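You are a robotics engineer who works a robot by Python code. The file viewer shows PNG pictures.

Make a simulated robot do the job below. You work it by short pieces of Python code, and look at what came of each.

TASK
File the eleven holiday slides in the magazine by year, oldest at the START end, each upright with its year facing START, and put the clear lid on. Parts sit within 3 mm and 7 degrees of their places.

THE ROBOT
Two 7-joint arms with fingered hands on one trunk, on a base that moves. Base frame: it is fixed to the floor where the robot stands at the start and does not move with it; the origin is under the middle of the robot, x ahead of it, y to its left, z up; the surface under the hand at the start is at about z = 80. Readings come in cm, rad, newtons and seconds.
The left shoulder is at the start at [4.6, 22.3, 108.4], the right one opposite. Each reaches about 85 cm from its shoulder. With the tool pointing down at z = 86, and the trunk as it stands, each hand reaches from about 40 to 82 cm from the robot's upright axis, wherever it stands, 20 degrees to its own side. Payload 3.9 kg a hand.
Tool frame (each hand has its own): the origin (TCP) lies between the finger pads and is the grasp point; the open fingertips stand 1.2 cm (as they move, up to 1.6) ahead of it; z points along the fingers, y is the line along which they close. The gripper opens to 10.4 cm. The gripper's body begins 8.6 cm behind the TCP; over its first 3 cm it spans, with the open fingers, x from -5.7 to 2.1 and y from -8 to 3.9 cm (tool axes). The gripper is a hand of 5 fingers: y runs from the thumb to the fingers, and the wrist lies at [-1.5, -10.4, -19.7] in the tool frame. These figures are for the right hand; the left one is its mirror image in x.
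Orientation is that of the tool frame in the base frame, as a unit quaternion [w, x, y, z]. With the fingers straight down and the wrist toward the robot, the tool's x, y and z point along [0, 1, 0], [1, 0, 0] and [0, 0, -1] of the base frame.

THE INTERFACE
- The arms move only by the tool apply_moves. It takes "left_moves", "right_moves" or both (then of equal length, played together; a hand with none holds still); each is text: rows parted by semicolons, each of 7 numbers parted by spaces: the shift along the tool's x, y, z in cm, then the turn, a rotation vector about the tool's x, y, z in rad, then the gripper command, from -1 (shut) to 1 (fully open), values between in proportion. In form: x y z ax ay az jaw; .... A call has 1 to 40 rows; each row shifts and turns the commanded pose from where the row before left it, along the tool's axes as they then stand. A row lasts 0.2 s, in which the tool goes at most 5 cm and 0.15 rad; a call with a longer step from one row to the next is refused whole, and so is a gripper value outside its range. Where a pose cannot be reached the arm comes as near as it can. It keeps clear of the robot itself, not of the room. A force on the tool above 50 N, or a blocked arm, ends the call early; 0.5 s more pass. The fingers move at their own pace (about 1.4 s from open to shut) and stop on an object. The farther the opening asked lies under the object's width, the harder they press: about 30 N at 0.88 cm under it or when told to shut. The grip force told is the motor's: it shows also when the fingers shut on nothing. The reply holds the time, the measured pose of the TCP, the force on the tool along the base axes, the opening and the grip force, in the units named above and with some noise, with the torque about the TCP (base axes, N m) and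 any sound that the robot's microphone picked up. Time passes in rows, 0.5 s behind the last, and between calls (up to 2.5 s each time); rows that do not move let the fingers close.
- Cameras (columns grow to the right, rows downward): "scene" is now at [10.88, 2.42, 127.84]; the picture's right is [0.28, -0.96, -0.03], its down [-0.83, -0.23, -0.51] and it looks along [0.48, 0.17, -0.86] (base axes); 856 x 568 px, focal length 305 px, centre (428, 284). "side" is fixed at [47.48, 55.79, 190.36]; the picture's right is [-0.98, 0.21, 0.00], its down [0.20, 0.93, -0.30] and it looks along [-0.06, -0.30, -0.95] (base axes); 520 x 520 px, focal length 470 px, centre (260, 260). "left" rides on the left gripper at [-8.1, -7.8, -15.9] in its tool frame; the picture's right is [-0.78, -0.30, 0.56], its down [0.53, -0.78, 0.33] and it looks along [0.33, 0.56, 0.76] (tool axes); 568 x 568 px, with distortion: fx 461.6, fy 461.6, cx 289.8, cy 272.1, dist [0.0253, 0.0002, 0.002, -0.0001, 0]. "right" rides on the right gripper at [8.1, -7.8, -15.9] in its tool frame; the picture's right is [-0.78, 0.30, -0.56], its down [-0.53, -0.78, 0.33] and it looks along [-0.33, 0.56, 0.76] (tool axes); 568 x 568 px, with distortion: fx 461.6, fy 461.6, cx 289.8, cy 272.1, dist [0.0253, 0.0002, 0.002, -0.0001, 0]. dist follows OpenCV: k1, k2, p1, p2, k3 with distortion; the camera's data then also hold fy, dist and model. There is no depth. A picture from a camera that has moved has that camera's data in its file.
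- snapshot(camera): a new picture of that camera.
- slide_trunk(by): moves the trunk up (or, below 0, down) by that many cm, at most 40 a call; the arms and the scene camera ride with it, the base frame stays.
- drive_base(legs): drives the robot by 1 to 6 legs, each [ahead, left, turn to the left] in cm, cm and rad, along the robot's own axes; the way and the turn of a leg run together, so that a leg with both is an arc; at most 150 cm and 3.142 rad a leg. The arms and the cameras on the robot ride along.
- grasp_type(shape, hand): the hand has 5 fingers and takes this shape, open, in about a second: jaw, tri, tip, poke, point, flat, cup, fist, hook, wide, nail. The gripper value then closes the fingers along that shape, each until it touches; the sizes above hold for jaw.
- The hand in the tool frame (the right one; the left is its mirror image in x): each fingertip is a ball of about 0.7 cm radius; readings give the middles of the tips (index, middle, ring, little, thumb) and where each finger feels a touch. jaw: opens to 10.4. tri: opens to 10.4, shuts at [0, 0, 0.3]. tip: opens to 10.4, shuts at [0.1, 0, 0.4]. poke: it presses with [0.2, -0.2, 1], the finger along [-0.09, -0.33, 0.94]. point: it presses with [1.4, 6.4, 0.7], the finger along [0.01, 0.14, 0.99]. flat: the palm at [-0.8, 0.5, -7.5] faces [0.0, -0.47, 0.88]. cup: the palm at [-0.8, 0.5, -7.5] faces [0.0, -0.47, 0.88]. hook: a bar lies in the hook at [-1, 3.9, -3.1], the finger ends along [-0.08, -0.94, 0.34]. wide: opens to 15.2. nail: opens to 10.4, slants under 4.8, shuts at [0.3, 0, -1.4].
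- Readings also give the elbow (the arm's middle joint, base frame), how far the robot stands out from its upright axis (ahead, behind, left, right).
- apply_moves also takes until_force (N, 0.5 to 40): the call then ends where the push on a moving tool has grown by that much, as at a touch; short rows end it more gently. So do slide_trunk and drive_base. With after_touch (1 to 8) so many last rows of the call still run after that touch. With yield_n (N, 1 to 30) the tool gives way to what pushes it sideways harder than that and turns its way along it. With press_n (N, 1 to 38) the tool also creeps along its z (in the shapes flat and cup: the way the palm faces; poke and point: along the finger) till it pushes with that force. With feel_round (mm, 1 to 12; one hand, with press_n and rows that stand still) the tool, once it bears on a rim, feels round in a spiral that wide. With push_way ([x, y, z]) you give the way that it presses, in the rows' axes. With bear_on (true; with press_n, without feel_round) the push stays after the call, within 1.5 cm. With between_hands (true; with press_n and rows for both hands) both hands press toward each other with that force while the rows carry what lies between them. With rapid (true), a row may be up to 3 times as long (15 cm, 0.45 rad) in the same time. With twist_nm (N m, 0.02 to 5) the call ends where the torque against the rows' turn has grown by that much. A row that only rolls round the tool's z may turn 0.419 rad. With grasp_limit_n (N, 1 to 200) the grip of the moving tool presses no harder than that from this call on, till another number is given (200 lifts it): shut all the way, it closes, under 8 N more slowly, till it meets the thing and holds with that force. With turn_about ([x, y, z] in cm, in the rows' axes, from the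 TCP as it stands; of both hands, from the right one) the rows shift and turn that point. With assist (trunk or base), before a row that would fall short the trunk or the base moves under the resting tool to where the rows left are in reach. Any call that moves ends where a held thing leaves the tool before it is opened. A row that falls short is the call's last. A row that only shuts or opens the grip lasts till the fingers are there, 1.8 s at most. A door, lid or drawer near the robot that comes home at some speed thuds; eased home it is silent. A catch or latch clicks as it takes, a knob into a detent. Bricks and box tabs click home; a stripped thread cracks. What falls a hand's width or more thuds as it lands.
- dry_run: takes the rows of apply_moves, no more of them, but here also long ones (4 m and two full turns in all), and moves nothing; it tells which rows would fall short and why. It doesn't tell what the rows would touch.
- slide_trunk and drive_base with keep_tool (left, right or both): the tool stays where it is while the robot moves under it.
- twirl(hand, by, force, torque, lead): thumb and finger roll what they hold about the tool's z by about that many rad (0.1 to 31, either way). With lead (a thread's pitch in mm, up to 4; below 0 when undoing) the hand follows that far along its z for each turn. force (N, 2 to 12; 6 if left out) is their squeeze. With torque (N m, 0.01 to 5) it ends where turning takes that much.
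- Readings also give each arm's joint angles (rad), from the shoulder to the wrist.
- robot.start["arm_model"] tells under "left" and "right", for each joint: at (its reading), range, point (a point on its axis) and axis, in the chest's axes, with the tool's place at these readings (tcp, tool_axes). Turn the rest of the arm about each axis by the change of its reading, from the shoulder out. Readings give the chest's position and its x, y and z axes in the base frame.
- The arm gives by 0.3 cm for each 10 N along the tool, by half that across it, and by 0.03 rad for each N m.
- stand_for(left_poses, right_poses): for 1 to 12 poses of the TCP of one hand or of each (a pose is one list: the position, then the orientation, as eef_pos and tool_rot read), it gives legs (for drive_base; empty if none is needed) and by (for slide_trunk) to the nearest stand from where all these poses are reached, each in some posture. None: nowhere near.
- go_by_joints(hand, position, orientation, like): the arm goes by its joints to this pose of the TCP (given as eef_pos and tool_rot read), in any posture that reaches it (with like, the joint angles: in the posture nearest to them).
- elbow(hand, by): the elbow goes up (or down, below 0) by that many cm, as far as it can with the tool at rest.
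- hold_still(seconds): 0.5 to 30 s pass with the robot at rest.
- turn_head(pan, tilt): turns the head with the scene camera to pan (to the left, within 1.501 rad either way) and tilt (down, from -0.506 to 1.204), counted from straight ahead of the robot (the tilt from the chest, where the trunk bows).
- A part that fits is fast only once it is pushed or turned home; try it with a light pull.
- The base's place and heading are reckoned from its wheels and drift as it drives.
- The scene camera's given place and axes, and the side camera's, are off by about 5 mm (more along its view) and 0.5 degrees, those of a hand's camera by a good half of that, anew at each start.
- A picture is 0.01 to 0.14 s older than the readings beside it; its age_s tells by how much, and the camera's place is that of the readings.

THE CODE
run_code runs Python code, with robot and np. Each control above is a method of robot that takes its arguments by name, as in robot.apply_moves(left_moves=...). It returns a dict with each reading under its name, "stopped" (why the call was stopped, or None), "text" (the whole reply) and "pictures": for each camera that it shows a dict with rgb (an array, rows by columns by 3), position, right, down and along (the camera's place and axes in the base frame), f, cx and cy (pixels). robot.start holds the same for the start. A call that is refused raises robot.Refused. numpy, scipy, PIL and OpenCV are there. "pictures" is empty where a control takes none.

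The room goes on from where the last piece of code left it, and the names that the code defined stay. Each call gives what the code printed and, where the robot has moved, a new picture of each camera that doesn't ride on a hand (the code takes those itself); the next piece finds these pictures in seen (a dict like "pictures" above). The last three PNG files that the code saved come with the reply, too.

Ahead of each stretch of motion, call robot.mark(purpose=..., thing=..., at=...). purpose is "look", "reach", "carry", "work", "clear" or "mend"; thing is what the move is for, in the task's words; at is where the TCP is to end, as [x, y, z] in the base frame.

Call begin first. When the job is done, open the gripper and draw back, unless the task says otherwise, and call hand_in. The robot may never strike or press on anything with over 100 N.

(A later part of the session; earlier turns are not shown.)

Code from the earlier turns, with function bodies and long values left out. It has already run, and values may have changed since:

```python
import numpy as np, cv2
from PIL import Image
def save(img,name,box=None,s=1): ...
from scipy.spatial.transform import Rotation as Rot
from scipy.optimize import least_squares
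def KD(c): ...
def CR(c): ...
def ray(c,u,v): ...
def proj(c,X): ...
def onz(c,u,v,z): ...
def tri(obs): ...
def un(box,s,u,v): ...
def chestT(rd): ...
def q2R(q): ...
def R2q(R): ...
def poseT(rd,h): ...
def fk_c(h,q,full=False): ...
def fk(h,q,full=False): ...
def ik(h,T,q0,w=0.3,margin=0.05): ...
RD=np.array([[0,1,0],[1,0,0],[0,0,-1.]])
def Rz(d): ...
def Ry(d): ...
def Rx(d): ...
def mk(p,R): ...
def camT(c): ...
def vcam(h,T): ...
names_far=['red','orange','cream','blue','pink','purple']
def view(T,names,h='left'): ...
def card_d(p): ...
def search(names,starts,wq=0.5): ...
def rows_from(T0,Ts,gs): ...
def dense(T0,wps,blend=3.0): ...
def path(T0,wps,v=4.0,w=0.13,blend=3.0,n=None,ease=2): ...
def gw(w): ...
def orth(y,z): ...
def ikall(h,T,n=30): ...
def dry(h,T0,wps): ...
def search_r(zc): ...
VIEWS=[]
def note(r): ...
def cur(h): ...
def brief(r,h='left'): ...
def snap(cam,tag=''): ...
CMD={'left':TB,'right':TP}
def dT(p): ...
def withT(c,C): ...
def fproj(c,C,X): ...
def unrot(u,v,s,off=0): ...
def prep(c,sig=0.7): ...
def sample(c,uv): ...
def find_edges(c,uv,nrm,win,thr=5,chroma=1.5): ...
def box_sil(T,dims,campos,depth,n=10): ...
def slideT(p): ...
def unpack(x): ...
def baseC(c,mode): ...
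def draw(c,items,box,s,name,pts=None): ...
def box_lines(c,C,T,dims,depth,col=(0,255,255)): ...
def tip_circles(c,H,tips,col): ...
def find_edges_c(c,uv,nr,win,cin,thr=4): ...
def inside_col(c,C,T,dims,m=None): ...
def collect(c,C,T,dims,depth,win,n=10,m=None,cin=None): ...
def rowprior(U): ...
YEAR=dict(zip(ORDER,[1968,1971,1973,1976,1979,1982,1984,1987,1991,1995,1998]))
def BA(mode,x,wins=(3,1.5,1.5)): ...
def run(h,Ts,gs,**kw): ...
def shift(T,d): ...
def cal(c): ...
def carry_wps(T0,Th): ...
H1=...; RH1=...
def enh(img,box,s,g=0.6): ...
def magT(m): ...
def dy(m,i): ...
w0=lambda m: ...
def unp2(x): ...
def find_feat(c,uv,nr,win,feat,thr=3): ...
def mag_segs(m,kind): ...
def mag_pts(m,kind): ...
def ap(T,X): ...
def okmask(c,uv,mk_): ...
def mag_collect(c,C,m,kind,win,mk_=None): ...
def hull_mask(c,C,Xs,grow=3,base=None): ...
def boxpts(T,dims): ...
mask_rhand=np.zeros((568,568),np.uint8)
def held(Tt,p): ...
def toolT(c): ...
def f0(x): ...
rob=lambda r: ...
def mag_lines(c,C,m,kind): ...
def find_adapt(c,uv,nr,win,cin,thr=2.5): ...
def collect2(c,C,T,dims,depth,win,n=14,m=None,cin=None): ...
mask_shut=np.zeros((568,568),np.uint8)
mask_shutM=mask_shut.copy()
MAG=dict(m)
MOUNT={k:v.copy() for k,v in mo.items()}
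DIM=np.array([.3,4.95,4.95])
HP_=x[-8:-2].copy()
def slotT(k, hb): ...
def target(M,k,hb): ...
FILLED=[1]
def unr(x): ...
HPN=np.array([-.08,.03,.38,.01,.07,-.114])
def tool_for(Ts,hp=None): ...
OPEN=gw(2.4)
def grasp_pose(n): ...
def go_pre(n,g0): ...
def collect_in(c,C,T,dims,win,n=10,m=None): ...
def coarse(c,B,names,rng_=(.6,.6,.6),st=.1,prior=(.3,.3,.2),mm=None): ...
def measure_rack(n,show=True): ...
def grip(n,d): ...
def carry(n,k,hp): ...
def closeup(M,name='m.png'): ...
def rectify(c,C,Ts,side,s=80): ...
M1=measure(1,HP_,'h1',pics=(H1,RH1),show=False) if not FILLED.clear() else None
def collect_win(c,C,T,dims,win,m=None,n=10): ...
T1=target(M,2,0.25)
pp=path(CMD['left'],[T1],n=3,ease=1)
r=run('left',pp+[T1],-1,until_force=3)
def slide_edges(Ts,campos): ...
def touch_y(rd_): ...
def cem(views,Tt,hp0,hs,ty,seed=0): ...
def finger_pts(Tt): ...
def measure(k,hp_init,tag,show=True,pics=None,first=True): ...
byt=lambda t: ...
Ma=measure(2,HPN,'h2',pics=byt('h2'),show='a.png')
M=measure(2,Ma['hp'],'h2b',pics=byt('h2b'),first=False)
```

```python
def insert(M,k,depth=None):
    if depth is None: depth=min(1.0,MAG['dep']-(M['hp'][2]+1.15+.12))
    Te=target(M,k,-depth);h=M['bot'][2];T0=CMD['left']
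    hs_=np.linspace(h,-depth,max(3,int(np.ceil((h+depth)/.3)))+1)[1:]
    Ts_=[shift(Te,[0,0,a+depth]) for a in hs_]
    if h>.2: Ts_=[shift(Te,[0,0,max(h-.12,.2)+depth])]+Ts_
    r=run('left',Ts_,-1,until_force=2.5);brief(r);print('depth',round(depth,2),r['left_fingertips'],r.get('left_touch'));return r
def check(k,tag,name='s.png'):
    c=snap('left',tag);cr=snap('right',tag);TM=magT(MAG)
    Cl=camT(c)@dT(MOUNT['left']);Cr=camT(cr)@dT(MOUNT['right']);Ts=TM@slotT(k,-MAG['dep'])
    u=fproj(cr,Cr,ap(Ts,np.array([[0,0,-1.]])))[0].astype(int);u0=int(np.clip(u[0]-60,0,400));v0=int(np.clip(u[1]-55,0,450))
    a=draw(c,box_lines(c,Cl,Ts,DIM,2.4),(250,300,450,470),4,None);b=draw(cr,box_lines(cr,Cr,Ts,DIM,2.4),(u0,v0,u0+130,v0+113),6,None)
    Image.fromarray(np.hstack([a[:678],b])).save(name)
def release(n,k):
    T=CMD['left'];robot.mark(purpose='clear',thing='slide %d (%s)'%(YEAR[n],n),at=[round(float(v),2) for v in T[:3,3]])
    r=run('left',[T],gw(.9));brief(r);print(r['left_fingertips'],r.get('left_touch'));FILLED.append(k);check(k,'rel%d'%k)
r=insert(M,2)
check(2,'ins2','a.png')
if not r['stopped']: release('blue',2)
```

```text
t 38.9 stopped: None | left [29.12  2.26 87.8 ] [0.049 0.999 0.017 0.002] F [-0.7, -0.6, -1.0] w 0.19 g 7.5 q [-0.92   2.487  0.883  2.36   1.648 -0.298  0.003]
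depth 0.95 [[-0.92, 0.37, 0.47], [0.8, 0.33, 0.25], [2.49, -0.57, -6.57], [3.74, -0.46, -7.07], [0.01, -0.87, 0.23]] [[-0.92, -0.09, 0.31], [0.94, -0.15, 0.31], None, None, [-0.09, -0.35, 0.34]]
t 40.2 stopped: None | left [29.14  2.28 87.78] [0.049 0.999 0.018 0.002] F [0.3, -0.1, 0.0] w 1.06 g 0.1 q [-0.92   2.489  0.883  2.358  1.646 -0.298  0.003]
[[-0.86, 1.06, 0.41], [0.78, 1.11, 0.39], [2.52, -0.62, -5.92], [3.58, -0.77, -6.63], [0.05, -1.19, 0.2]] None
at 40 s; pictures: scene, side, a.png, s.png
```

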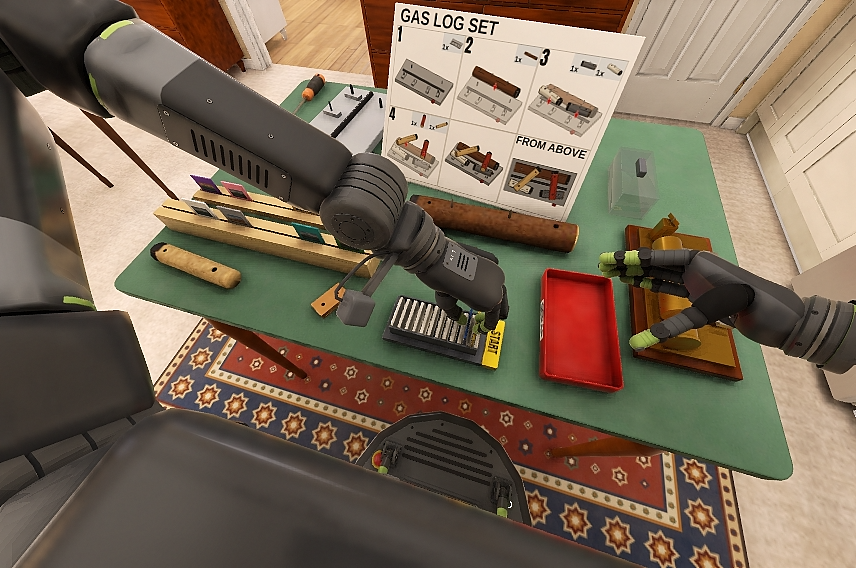

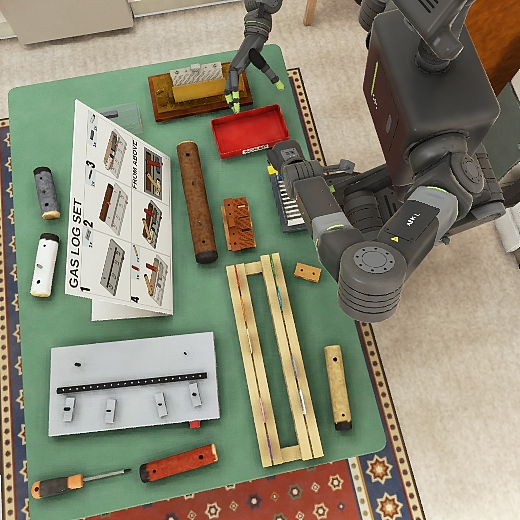

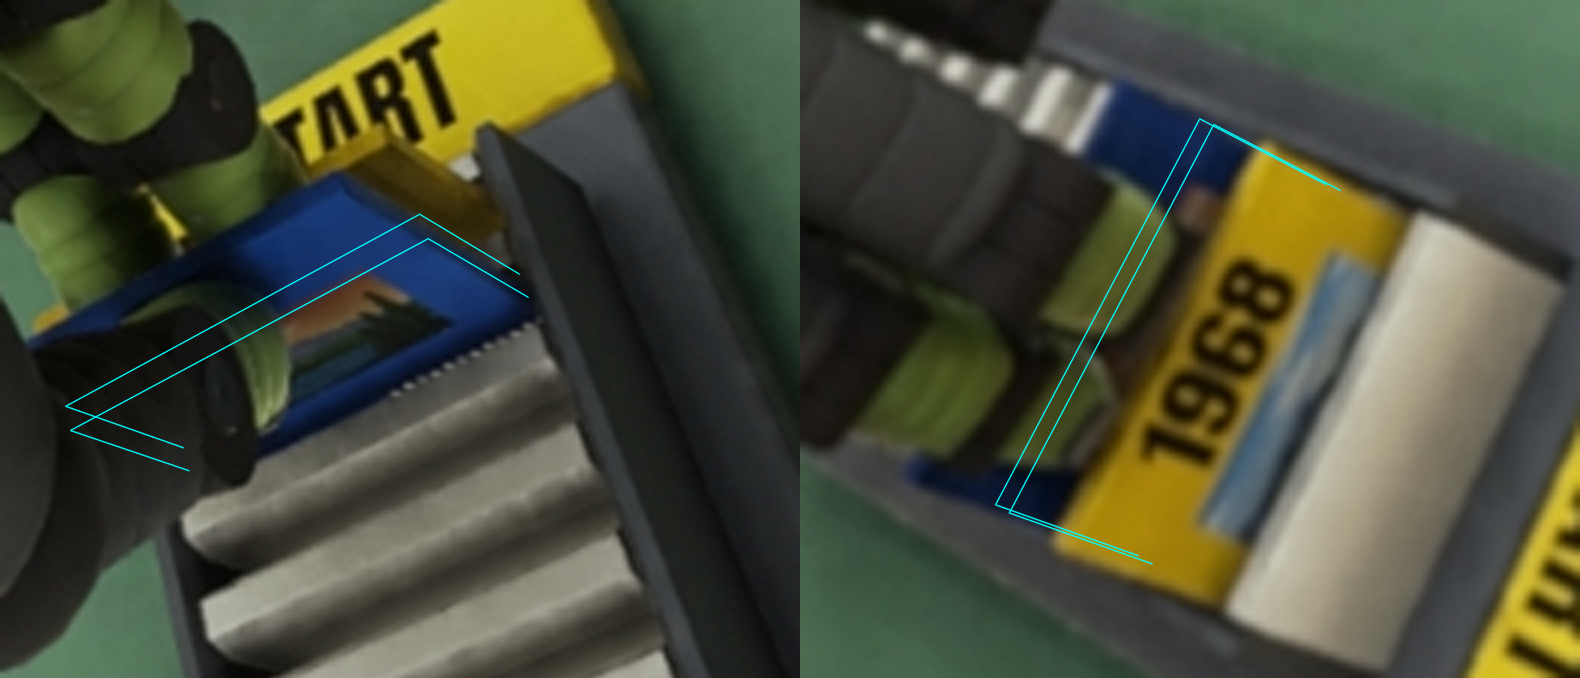

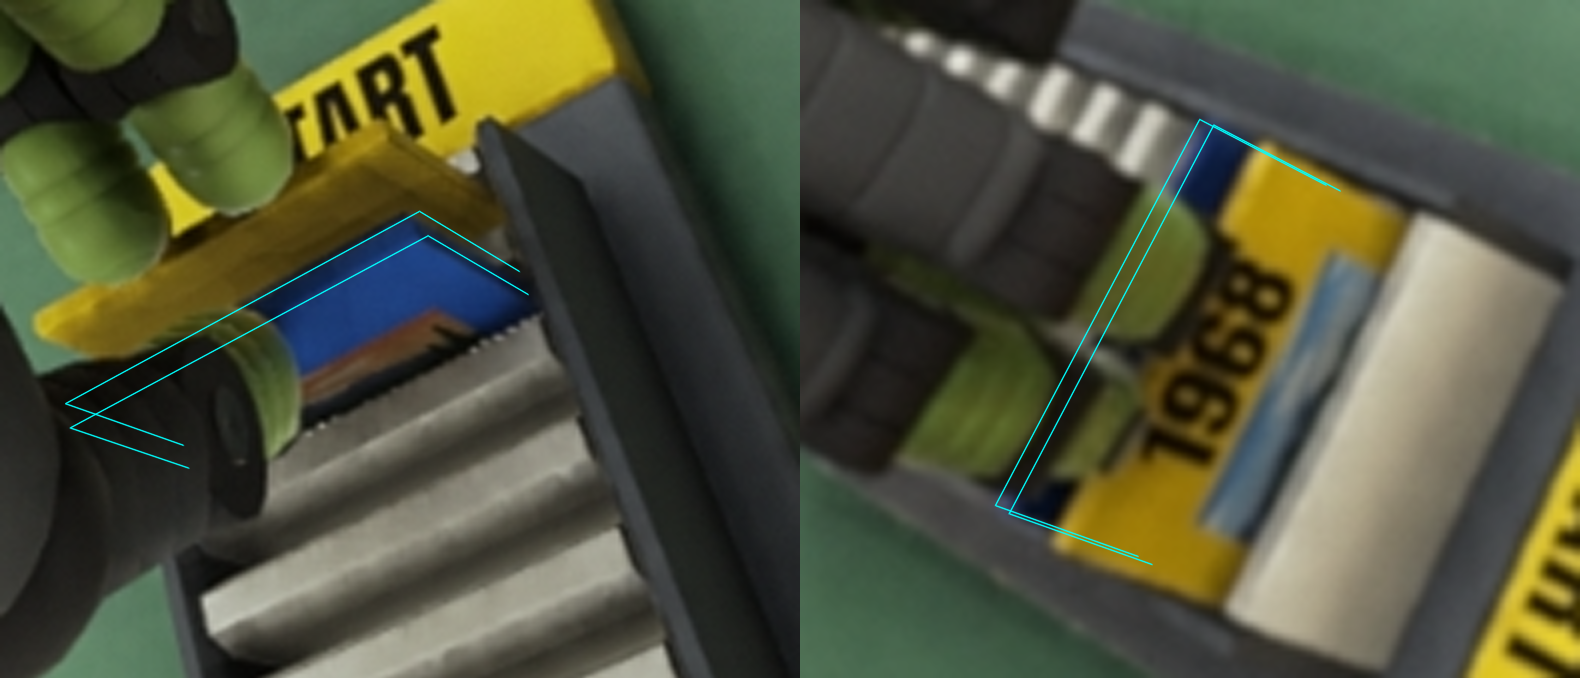

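```python
HPN=np.array([-.12,.03,.36,.005,.085,-.07]);OFFM=np.array([.27,-.05,-.12]);OFFR=np.array([.3,.1,-.15])
def fetch(n,k):
    r=go_pre(n,gw(.9))
    if r['stopped']: return None
    d,good=measure_rack(n)
    if not good: print('rack fit doubtful');return None
    return take(n,k,d)
def take(n,k,d):
    if not grip(n,d+[-.04,.06,0]): print('grip doubtful');return None
    if not carry(n,k,HPN): print('carry doubtful');return None
    M=measure(k,HPN,'h%d'%k);print('good',M['good']);return M
M=fetch('white',3)
```

```text
t 44.3 stopped: None | left [38.65 56.09 91.24] [0.032 0.687 0.725 0.026] F [-0.3, 0.7, -0.3] w 2.59 g 0.0 q [-0.443  1.187  0.929  1.822  1.335 -1.237 -0.009]
rows 18 lowest over near row None
white coarse [0.1 0.1 0. ] 0.72 [('cream', 14, 0.41), ('pink', 27, 0.12), ('grey', 34, 0.43), ('white', 26, 0.3)] shift [ 0.108  0.143 -0.093] [-0.031  0.04 ] to go [-0.106 -0.267 -2.679] tool-cmd [ 0.375  0.407 -0.071]
t 47.9 stopped: None | left [38.44 55.58 88.61] [0.033 0.686 0.727 0.028] F [0.9, 0.2, 0.2] w 0.04 g 8.1 q [-0.485  1.154  0.899  1.847  1.304 -1.169  0.   ]
[[-0.85, 0.43, 0.29], [1.04, 0.33, 0.42], [2.45, -0.61, -6.44], [3.68, -0.73, -6.97], [0.05, -0.98, 0.29]] [[-0.83, -0.16, 0.25], [1.01, -0.12, 0.42], None, None, [0.03, -0.4, 0.34]]
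t 53.3 stopped: None | left [29.37  3.88 89.54] [ 0.04   0.999  0.037 -0.002] F [0.2, 0.7, 0.4] w 0.0 g 7.7 q [-0.822  2.45   0.845  2.372  1.836 -0.318 -0.12 ]
rows 23 low over near row [84.9 86.6 89.2 90.9 91.  91.1] [[-0.82, 0.48, 0.43], [0.98, 0.31, 0.35], [2.43, -0.4, -6.67], [3.73, -0.68, -6.92], [0.13, -1.08, 0.26]] [[-0.9, -0.09, 0.32], [0.88, -0.19, 0.3], None, None, [0.13, -0.4, 0.35]]
h3 fit [(105, 0.15), (70, 0.1), (112, 0.12), (65, 0.23)] search [-0.192  0.095  0.376  0.005  0.082  0.036] 0.81 in hand [-0.204  0.098  0.365  0.005  0.079  0.035] vs touch 0.013 
   cam shifts [-0.044 -0.113  0.01 ] [-0.073 -0.006  0.074] 
   bottom vs slot [0.083 0.226 0.826] rot deg [-0.283  0.386  6.213]
good True
at 53 s; pictures: scene, side, r.png, m.png
```

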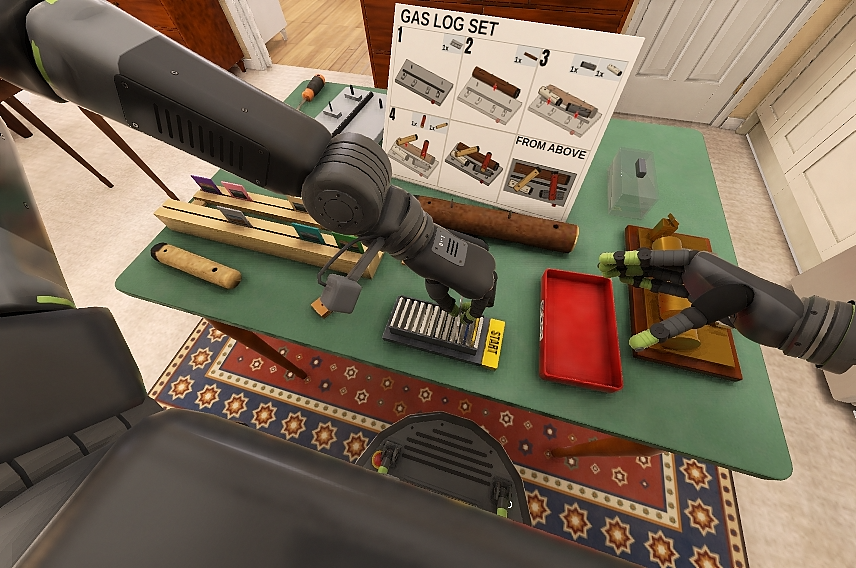

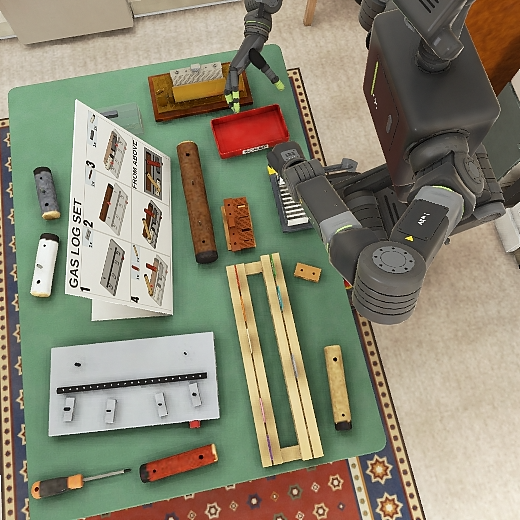

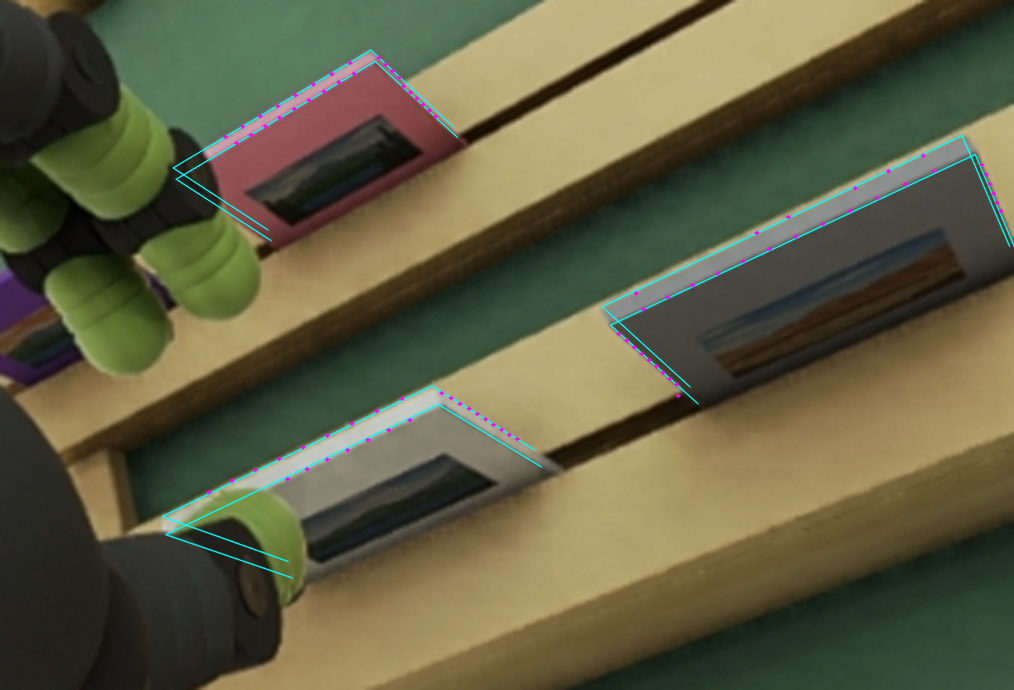

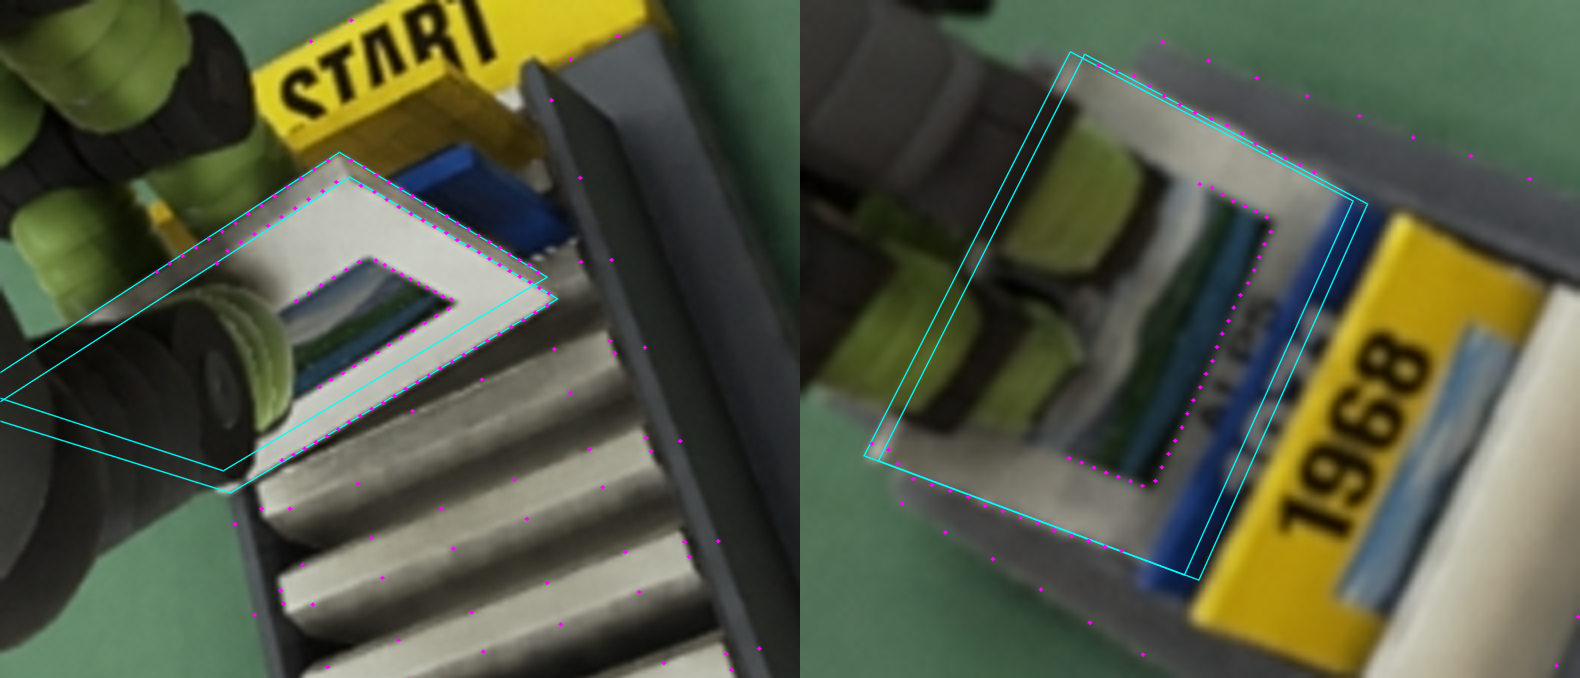

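```python
def place(n,k,M):
    for it in range(3):
        T1=target(M,k,0.25 if it==0 else 0.15)
        r=run('left',path(CMD['left'],[T1],n=3 if it==0 else 1,ease=1)+[T1],-1,until_force=3);brief(r)
        if r['stopped'] or r.get('left_touch') is None: print('stopped or lost');return M,False
        M=measure(k,M['hp'],'h%d_%d'%(k,it),first=False)
        if not M['good']: print('doubtful');return M,False
        if abs(M['bot'][0])<.16 and abs(M['bot'][1])<.22 and np.abs(M['rv']).max()<2: break
    else: return M,False
    r=insert(M,k)
    if r['stopped']: check(k,'ins%d'%k);return M,False
    release(n,k);return M,True
M,ok=place('white',3,M);print(ok)
```

```text
t 54.5 stopped: None | left [29.18  3.65 89.06] [ 0.04   0.999 -0.018 -0.004] F [-0.7, -0.4, 0.0] w 0.0 g 8.0 q [-0.93   2.423  0.946  2.328  1.953 -0.415 -0.346]
h3_0 fit [(100, 0.18), (69, 0.11), (111, 0.11), (36, 0.27)] search [-0.196  0.104  0.357  0.     0.081  0.033] 0.84 in hand [-0.206  0.107  0.358  0.003  0.077  0.036] vs touch 0.011 
   cam shifts [-0.016  0.058  0.044] [-0.084  0.012  0.075] 
   bottom vs slot [0.001 0.017 0.314] rot deg [-0.185  0.196  0.002]
t 56.1 stopped: None | left [29.19  3.73 87.8 ] [ 0.038  0.999 -0.019  0.001] F [-0.3, -0.6, -0.3] w 0.0 g 8.1 q [-0.934  2.447  0.901  2.334  1.887 -0.367 -0.307]
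depth 0.94 [[-0.82, 0.48, 0.43], [0.98, 0.31, 0.35], [2.43, -0.4, -6.67], [3.73, -0.68, -6.92], [0.13, -1.08, 0.26]] [[-0.9, -0.1, 0.28], [0.87, -0.24, 0.21], None, None, [0.02, -0.37, 0.26]]
t 57.6 stopped: None | left [29.18  3.74 87.82] [ 0.038  0.999 -0.019  0.001] F [1.1, 0.4, -0.4] w 0.8 g 0.0 q [-0.934  2.447  0.901  2.334  1.888 -0.367 -0.309]
[[-0.92, 1.13, 0.33], [0.88, 1.11, 0.41], [2.48, -0.58, -5.79], [3.66, -0.79, -6.34], [0.03, -1.29, 0.22]] None
True
at 58 s; pictures: scene, side, m.png, s.png
```

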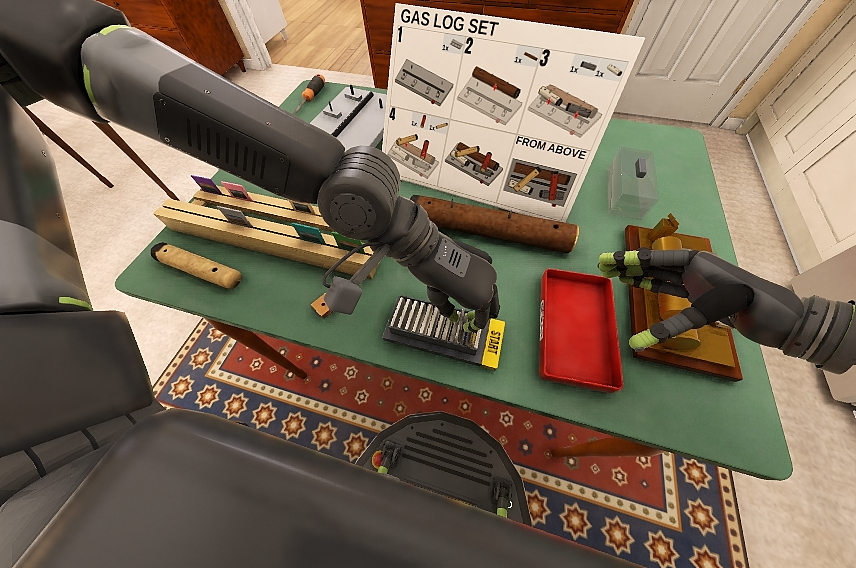

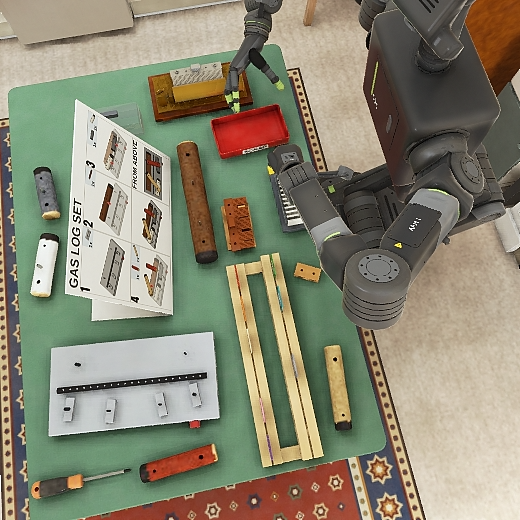

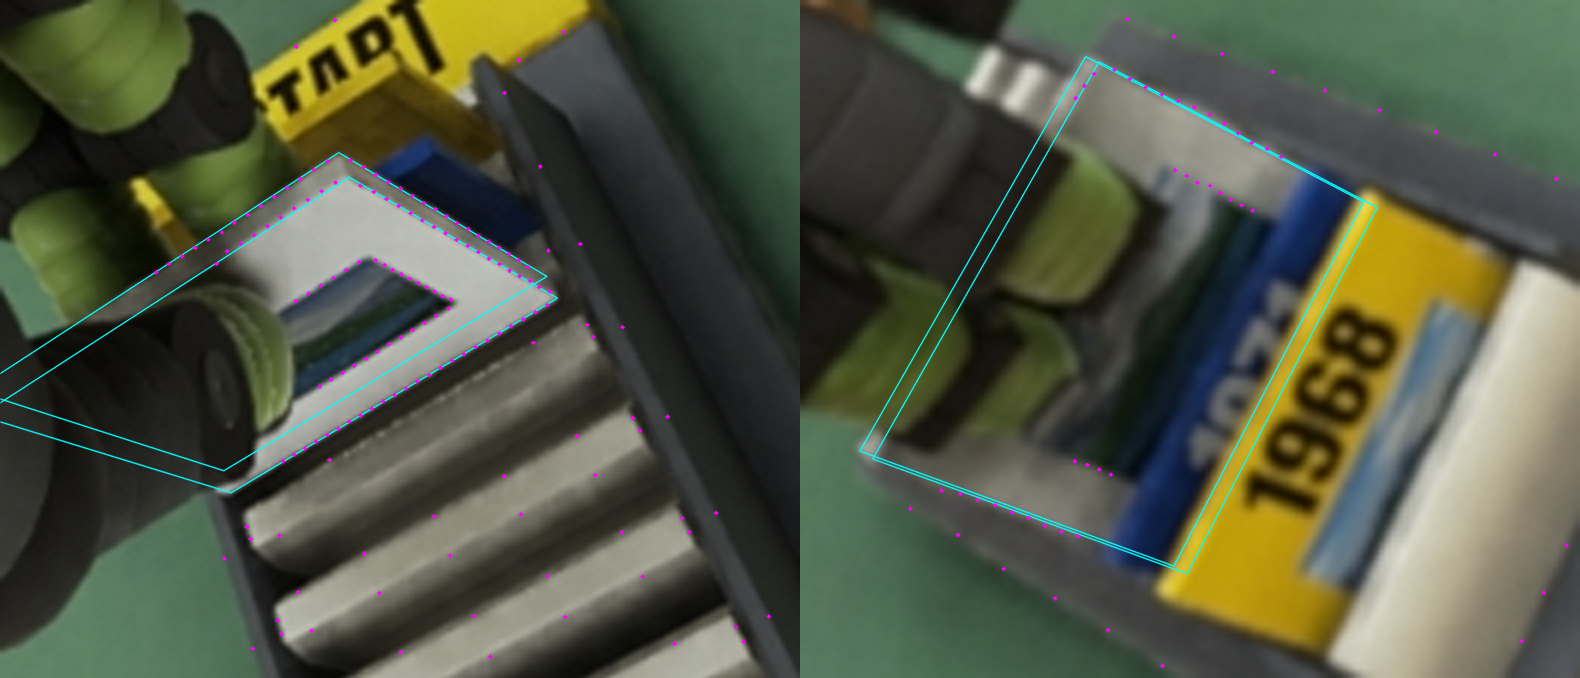

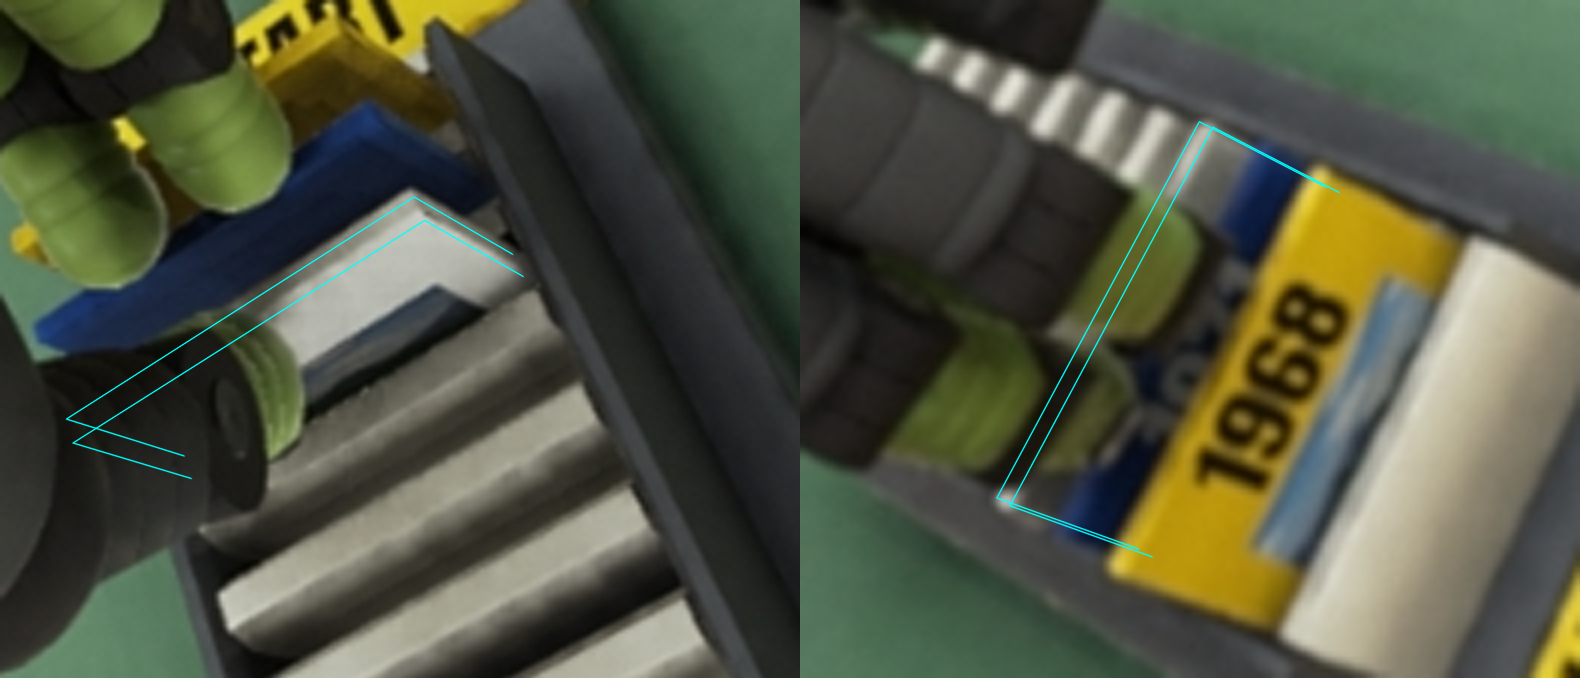

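```python
HPN=np.array([-.14,.03,.36,.005,.083,-.04])
M=fetch('red',4)
```

```text
Traceback (most recent call last):
  File "code49", line 3, in <module>
    M=fetch('red',4)
  File "code47", line 4, in fetch
    r=go_pre(n,gw(.9))
  File "code37", line 11, in go_pre
    low=min(T[2,3] for T in pp if 35<T[0,3]<42.5 and T[1,3]>20) if n in names_far else None
        ~~~^^^^^^^^^^^^^^^^^^^^^^^^^^^^^^^^^^^^^^^^^^^^^^^^^^^^
ValueError: min() iterable argument is empty
at 58 s; pictures: none, as the robot has not moved
```

```python
def go_pre(n,g0):
    Tg=grasp_pose(n);Tp=shift(Tg,np.array([0,0,2.6])-OFFR);T0=CMD['left'];p=T0[:3,3];e=Tp[:3,3]
    up=shift(T0,[0,0,93.0-p[2]])
    mid=mk([max(33,(p[0]+e[0])/2-1),(p[1]+e[1])/2+1,95.0],Rz(-45)@RD)
    top=shift(Tp,[-.3,-.8,max(93.6-e[2],2.0)])
    pp=path(T0,[up,mid,top,Tp],blend=[2.2,8,2.5],v=4.2,w=.135,ease=3)
    gs=np.interp(np.arange(len(pp)),[1,6],[g0,OPEN])
    low=min([T[2,3] for T in pp if 34<T[0,3]<42.5 and T[1,3]>18]+[99]) if n in names_far else None
    robot.mark(purpose='reach',thing='slide %d (%s)'%(YEAR[n],n),at=[round(float(v),2) for v in Tg[:3,3]])
    r=run('left',pp,gs);brief(r);print('rows',len(pp),'lowest over near row',low);return r
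M=fetch('red',4)
```

```text
t 62.3 stopped: None | left [46.77 25.32 88.08] [0.031 0.697 0.716 0.027] F [-0.2, 0.2, 0.3] w 2.27 g 0.0 q [-0.667  2.227  0.531  2.218  0.859 -0.824  1.6  ]
rows 18 lowest over near row 94.3501280742091
red coarse [ 0.2 -0.   0.1] 0.61 [('red', 23, 0.24)] shift [0.189 0.124 0.016] [-0.011 -0.013] to go [-0.063  0.001 -2.602] tool-cmd [ 0.352  0.086 -0.148]
t 65.0 stopped: None | left [46.7  25.42 85.49] [0.031 0.698 0.715 0.028] F [0.3, -0.5, 0.4] w 0.0 g 7.8 q [-0.754  2.222  0.536  2.213  0.752 -0.826  1.665]
[[-0.92, 0.73, 0.39], [0.84, 0.74, 0.4], [2.49, -0.72, -5.86], [3.61, -0.83, -6.56], [0.03, -0.71, 0.2]] [[-0.9, 0.23, 0.27], [0.96, 0.22, 0.38], None, None, [-0.01, -0.02, 0.39]]
t 70.3 stopped: None | left [29.28  5.04 89.58] [ 0.042  0.999  0.021 -0.005] F [-0.5, 0.3, -0.4] w 0.0 g 8.3 q [-0.833  2.393  0.852  2.365  1.965 -0.365 -0.305]
rows 21 low over near row [] [[-0.92, 0.73, 0.39], [0.87, 0.6, 0.38], [2.54, -0.54, -6.44], [3.66, -0.62, -7.09], [0.03, -0.71, 0.2]] [[-0.91, 0.22, 0.31], [0.89, 0.08, 0.39], None, None, [0.09, -0.27, 0.41]]
h4 fit [(109, 0.23), (71, 0.13), (122, 0.22), (64, 0.26)] search [ 0.011 -0.006  0.334 -0.013  0.096  0.025] 0.7 in hand [ 0.006 -0.026  0.352 -0.008  0.09   0.023] vs touch 0.007 
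   cam shifts [0.001 0.032 0.062] [-0.079  0.019  0.034] 
   bottom vs slot [-0.122  0.067  0.879] rot deg [0.284 1.233 3.705]
good True
at 70 s; pictures: scene, side, r.png, m.png
```

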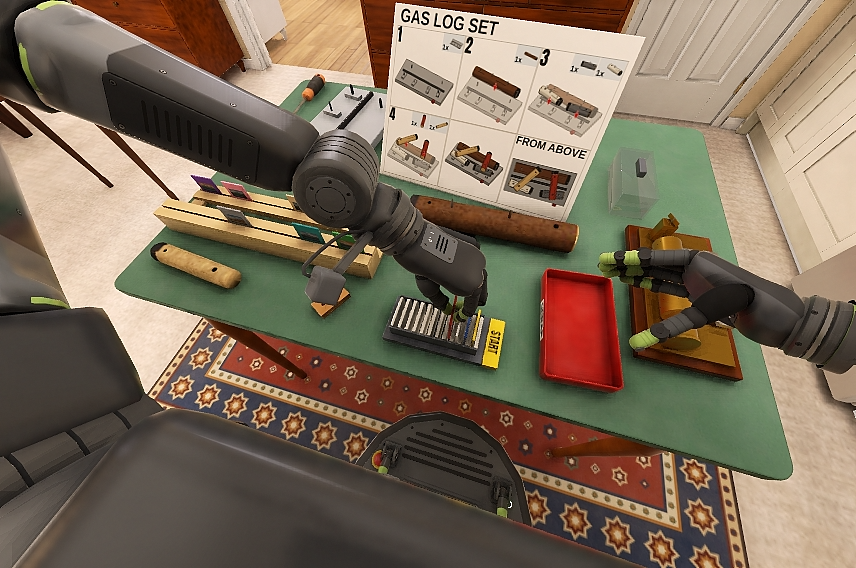

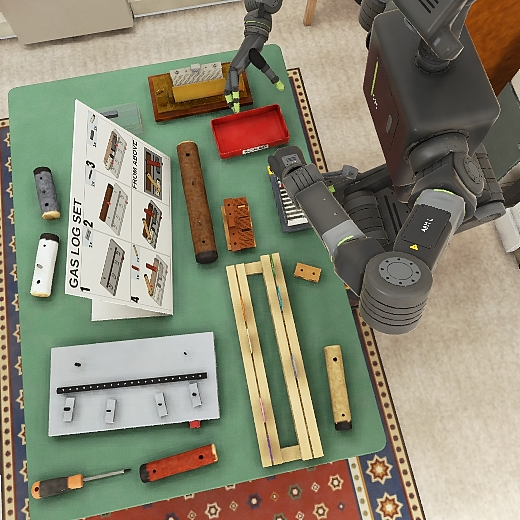

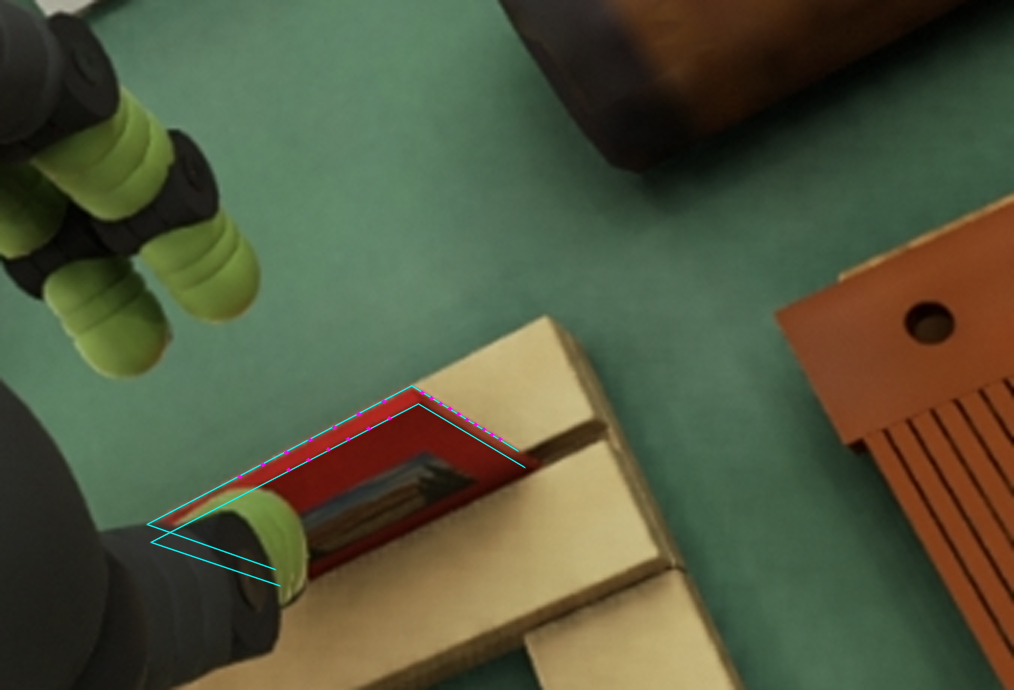

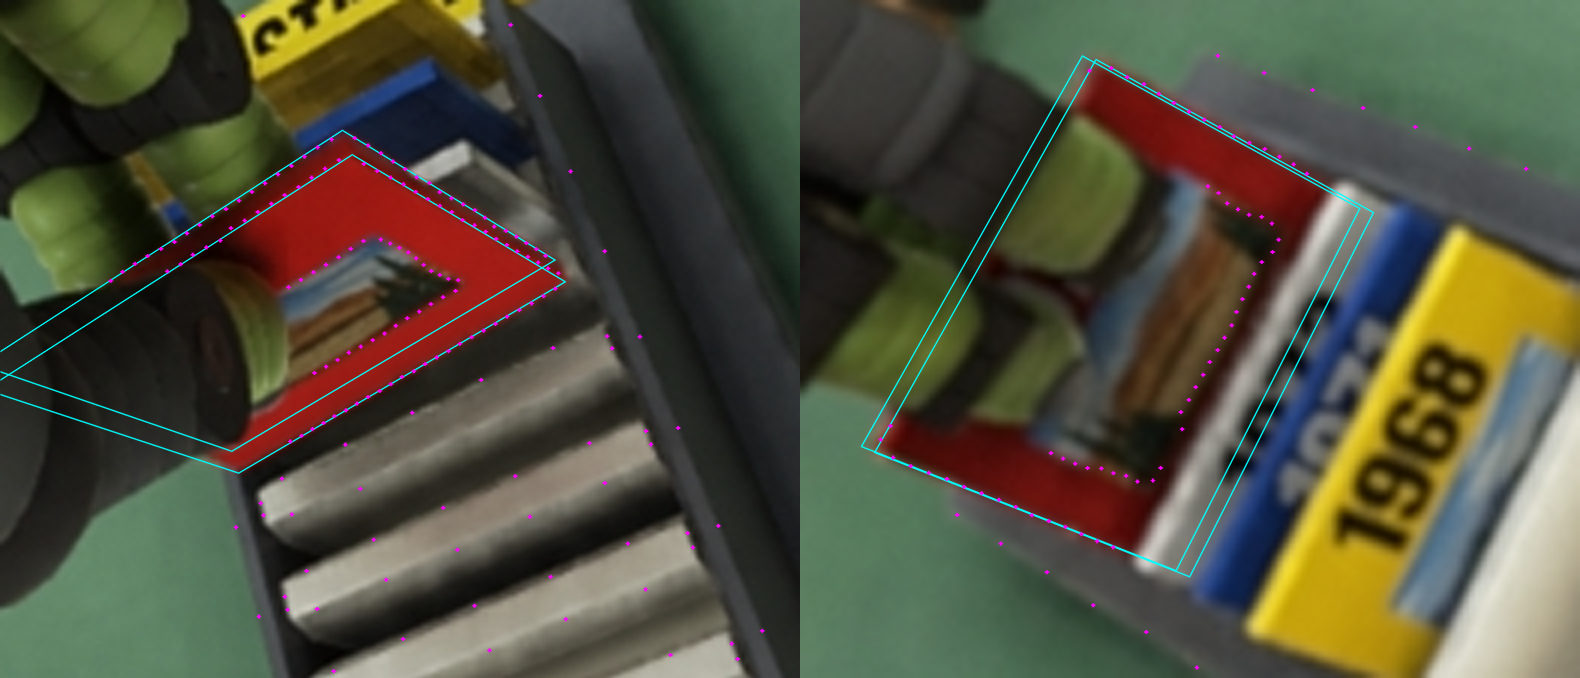

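```python
M,ok=place('red',4,M);print(ok)
HPN=np.array([-.11,.03,.36,.003,.085,-.02])
if ok: M=fetch('green',5)
```

```text
t 71.3 stopped: None | left [29.4   5.04 88.84] [ 0.044  0.999 -0.014  0.005] F [-0.7, 0.0, -0.6] w 0.0 g 8.1 q [-0.887  2.382  0.885  2.351  1.979 -0.393 -0.407]
h4_0 fit [(106, 0.22), (70, 0.11), (118, 0.28), (35, 0.15)] search [ 0.01  -0.009  0.344 -0.015  0.092  0.02 ] 0.71 in hand [ 0.01  -0.017  0.336 -0.012  0.089  0.02 ] vs touch 0.031 
   cam shifts [0.018 0.035 0.075] [-0.073  0.009  0.005] 
   bottom vs slot [ 0.005 -0.013  0.216] rot deg [ 0.08   0.115 -0.262]
t 72.8 stopped: None | left [29.42  5.16 87.79] [ 0.043  0.999 -0.01   0.005] F [0.2, -0.8, -0.7] w 0.0 g 7.8 q [-0.894  2.4    0.843  2.353  1.927 -0.347 -0.375]
depth 0.96 [[-0.92, 0.73, 0.39], [0.87, 0.6, 0.38], [2.54, -0.54, -6.44], [3.66, -0.62, -7.09], [0.03, -0.71, 0.2]] [[-0.92, 0.11, 0.26], [0.87, 0.12, 0.39], None, None, [0.03, -0.22, 0.32]]
t 74.3 stopped: None | left [29.44  5.19 87.83] [ 0.043  0.999 -0.009  0.005] F [-0.7, 0.1, 0.1] w 0.8 g 0.1 q [-0.894  2.398  0.845  2.353  1.929 -0.351 -0.379]
[[-1.0, 1.24, 0.42], [0.83, 1.1, 0.44], [2.45, -0.68, -5.89], [3.74, -0.76, -6.42], [0.02, -1.25, 0.39]] None
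True
t 76.6 stopped: None | left [33.17 15.31 94.63] [0.012 0.932 0.362 0.001] F [0.7, -0.7, 0.1] w 2.41 g 0.1 q [-0.286  2.199  0.471  2.475  1.613 -0.496  0.504]
rows 17 lowest over near row None
green coarse [ 0.1 -0.1 -0.1] 0.76 [('green', 24, 0.14)] shift [-0.02  -0.025 -0.002] [0.001 0.003] to go [ 4.968 10.011 -5.912] tool-cmd [-4.667 -9.908  3.162]
rack fit doubtful
at 77 s; pictures: scene, side, m.png, s.png, r.png
```

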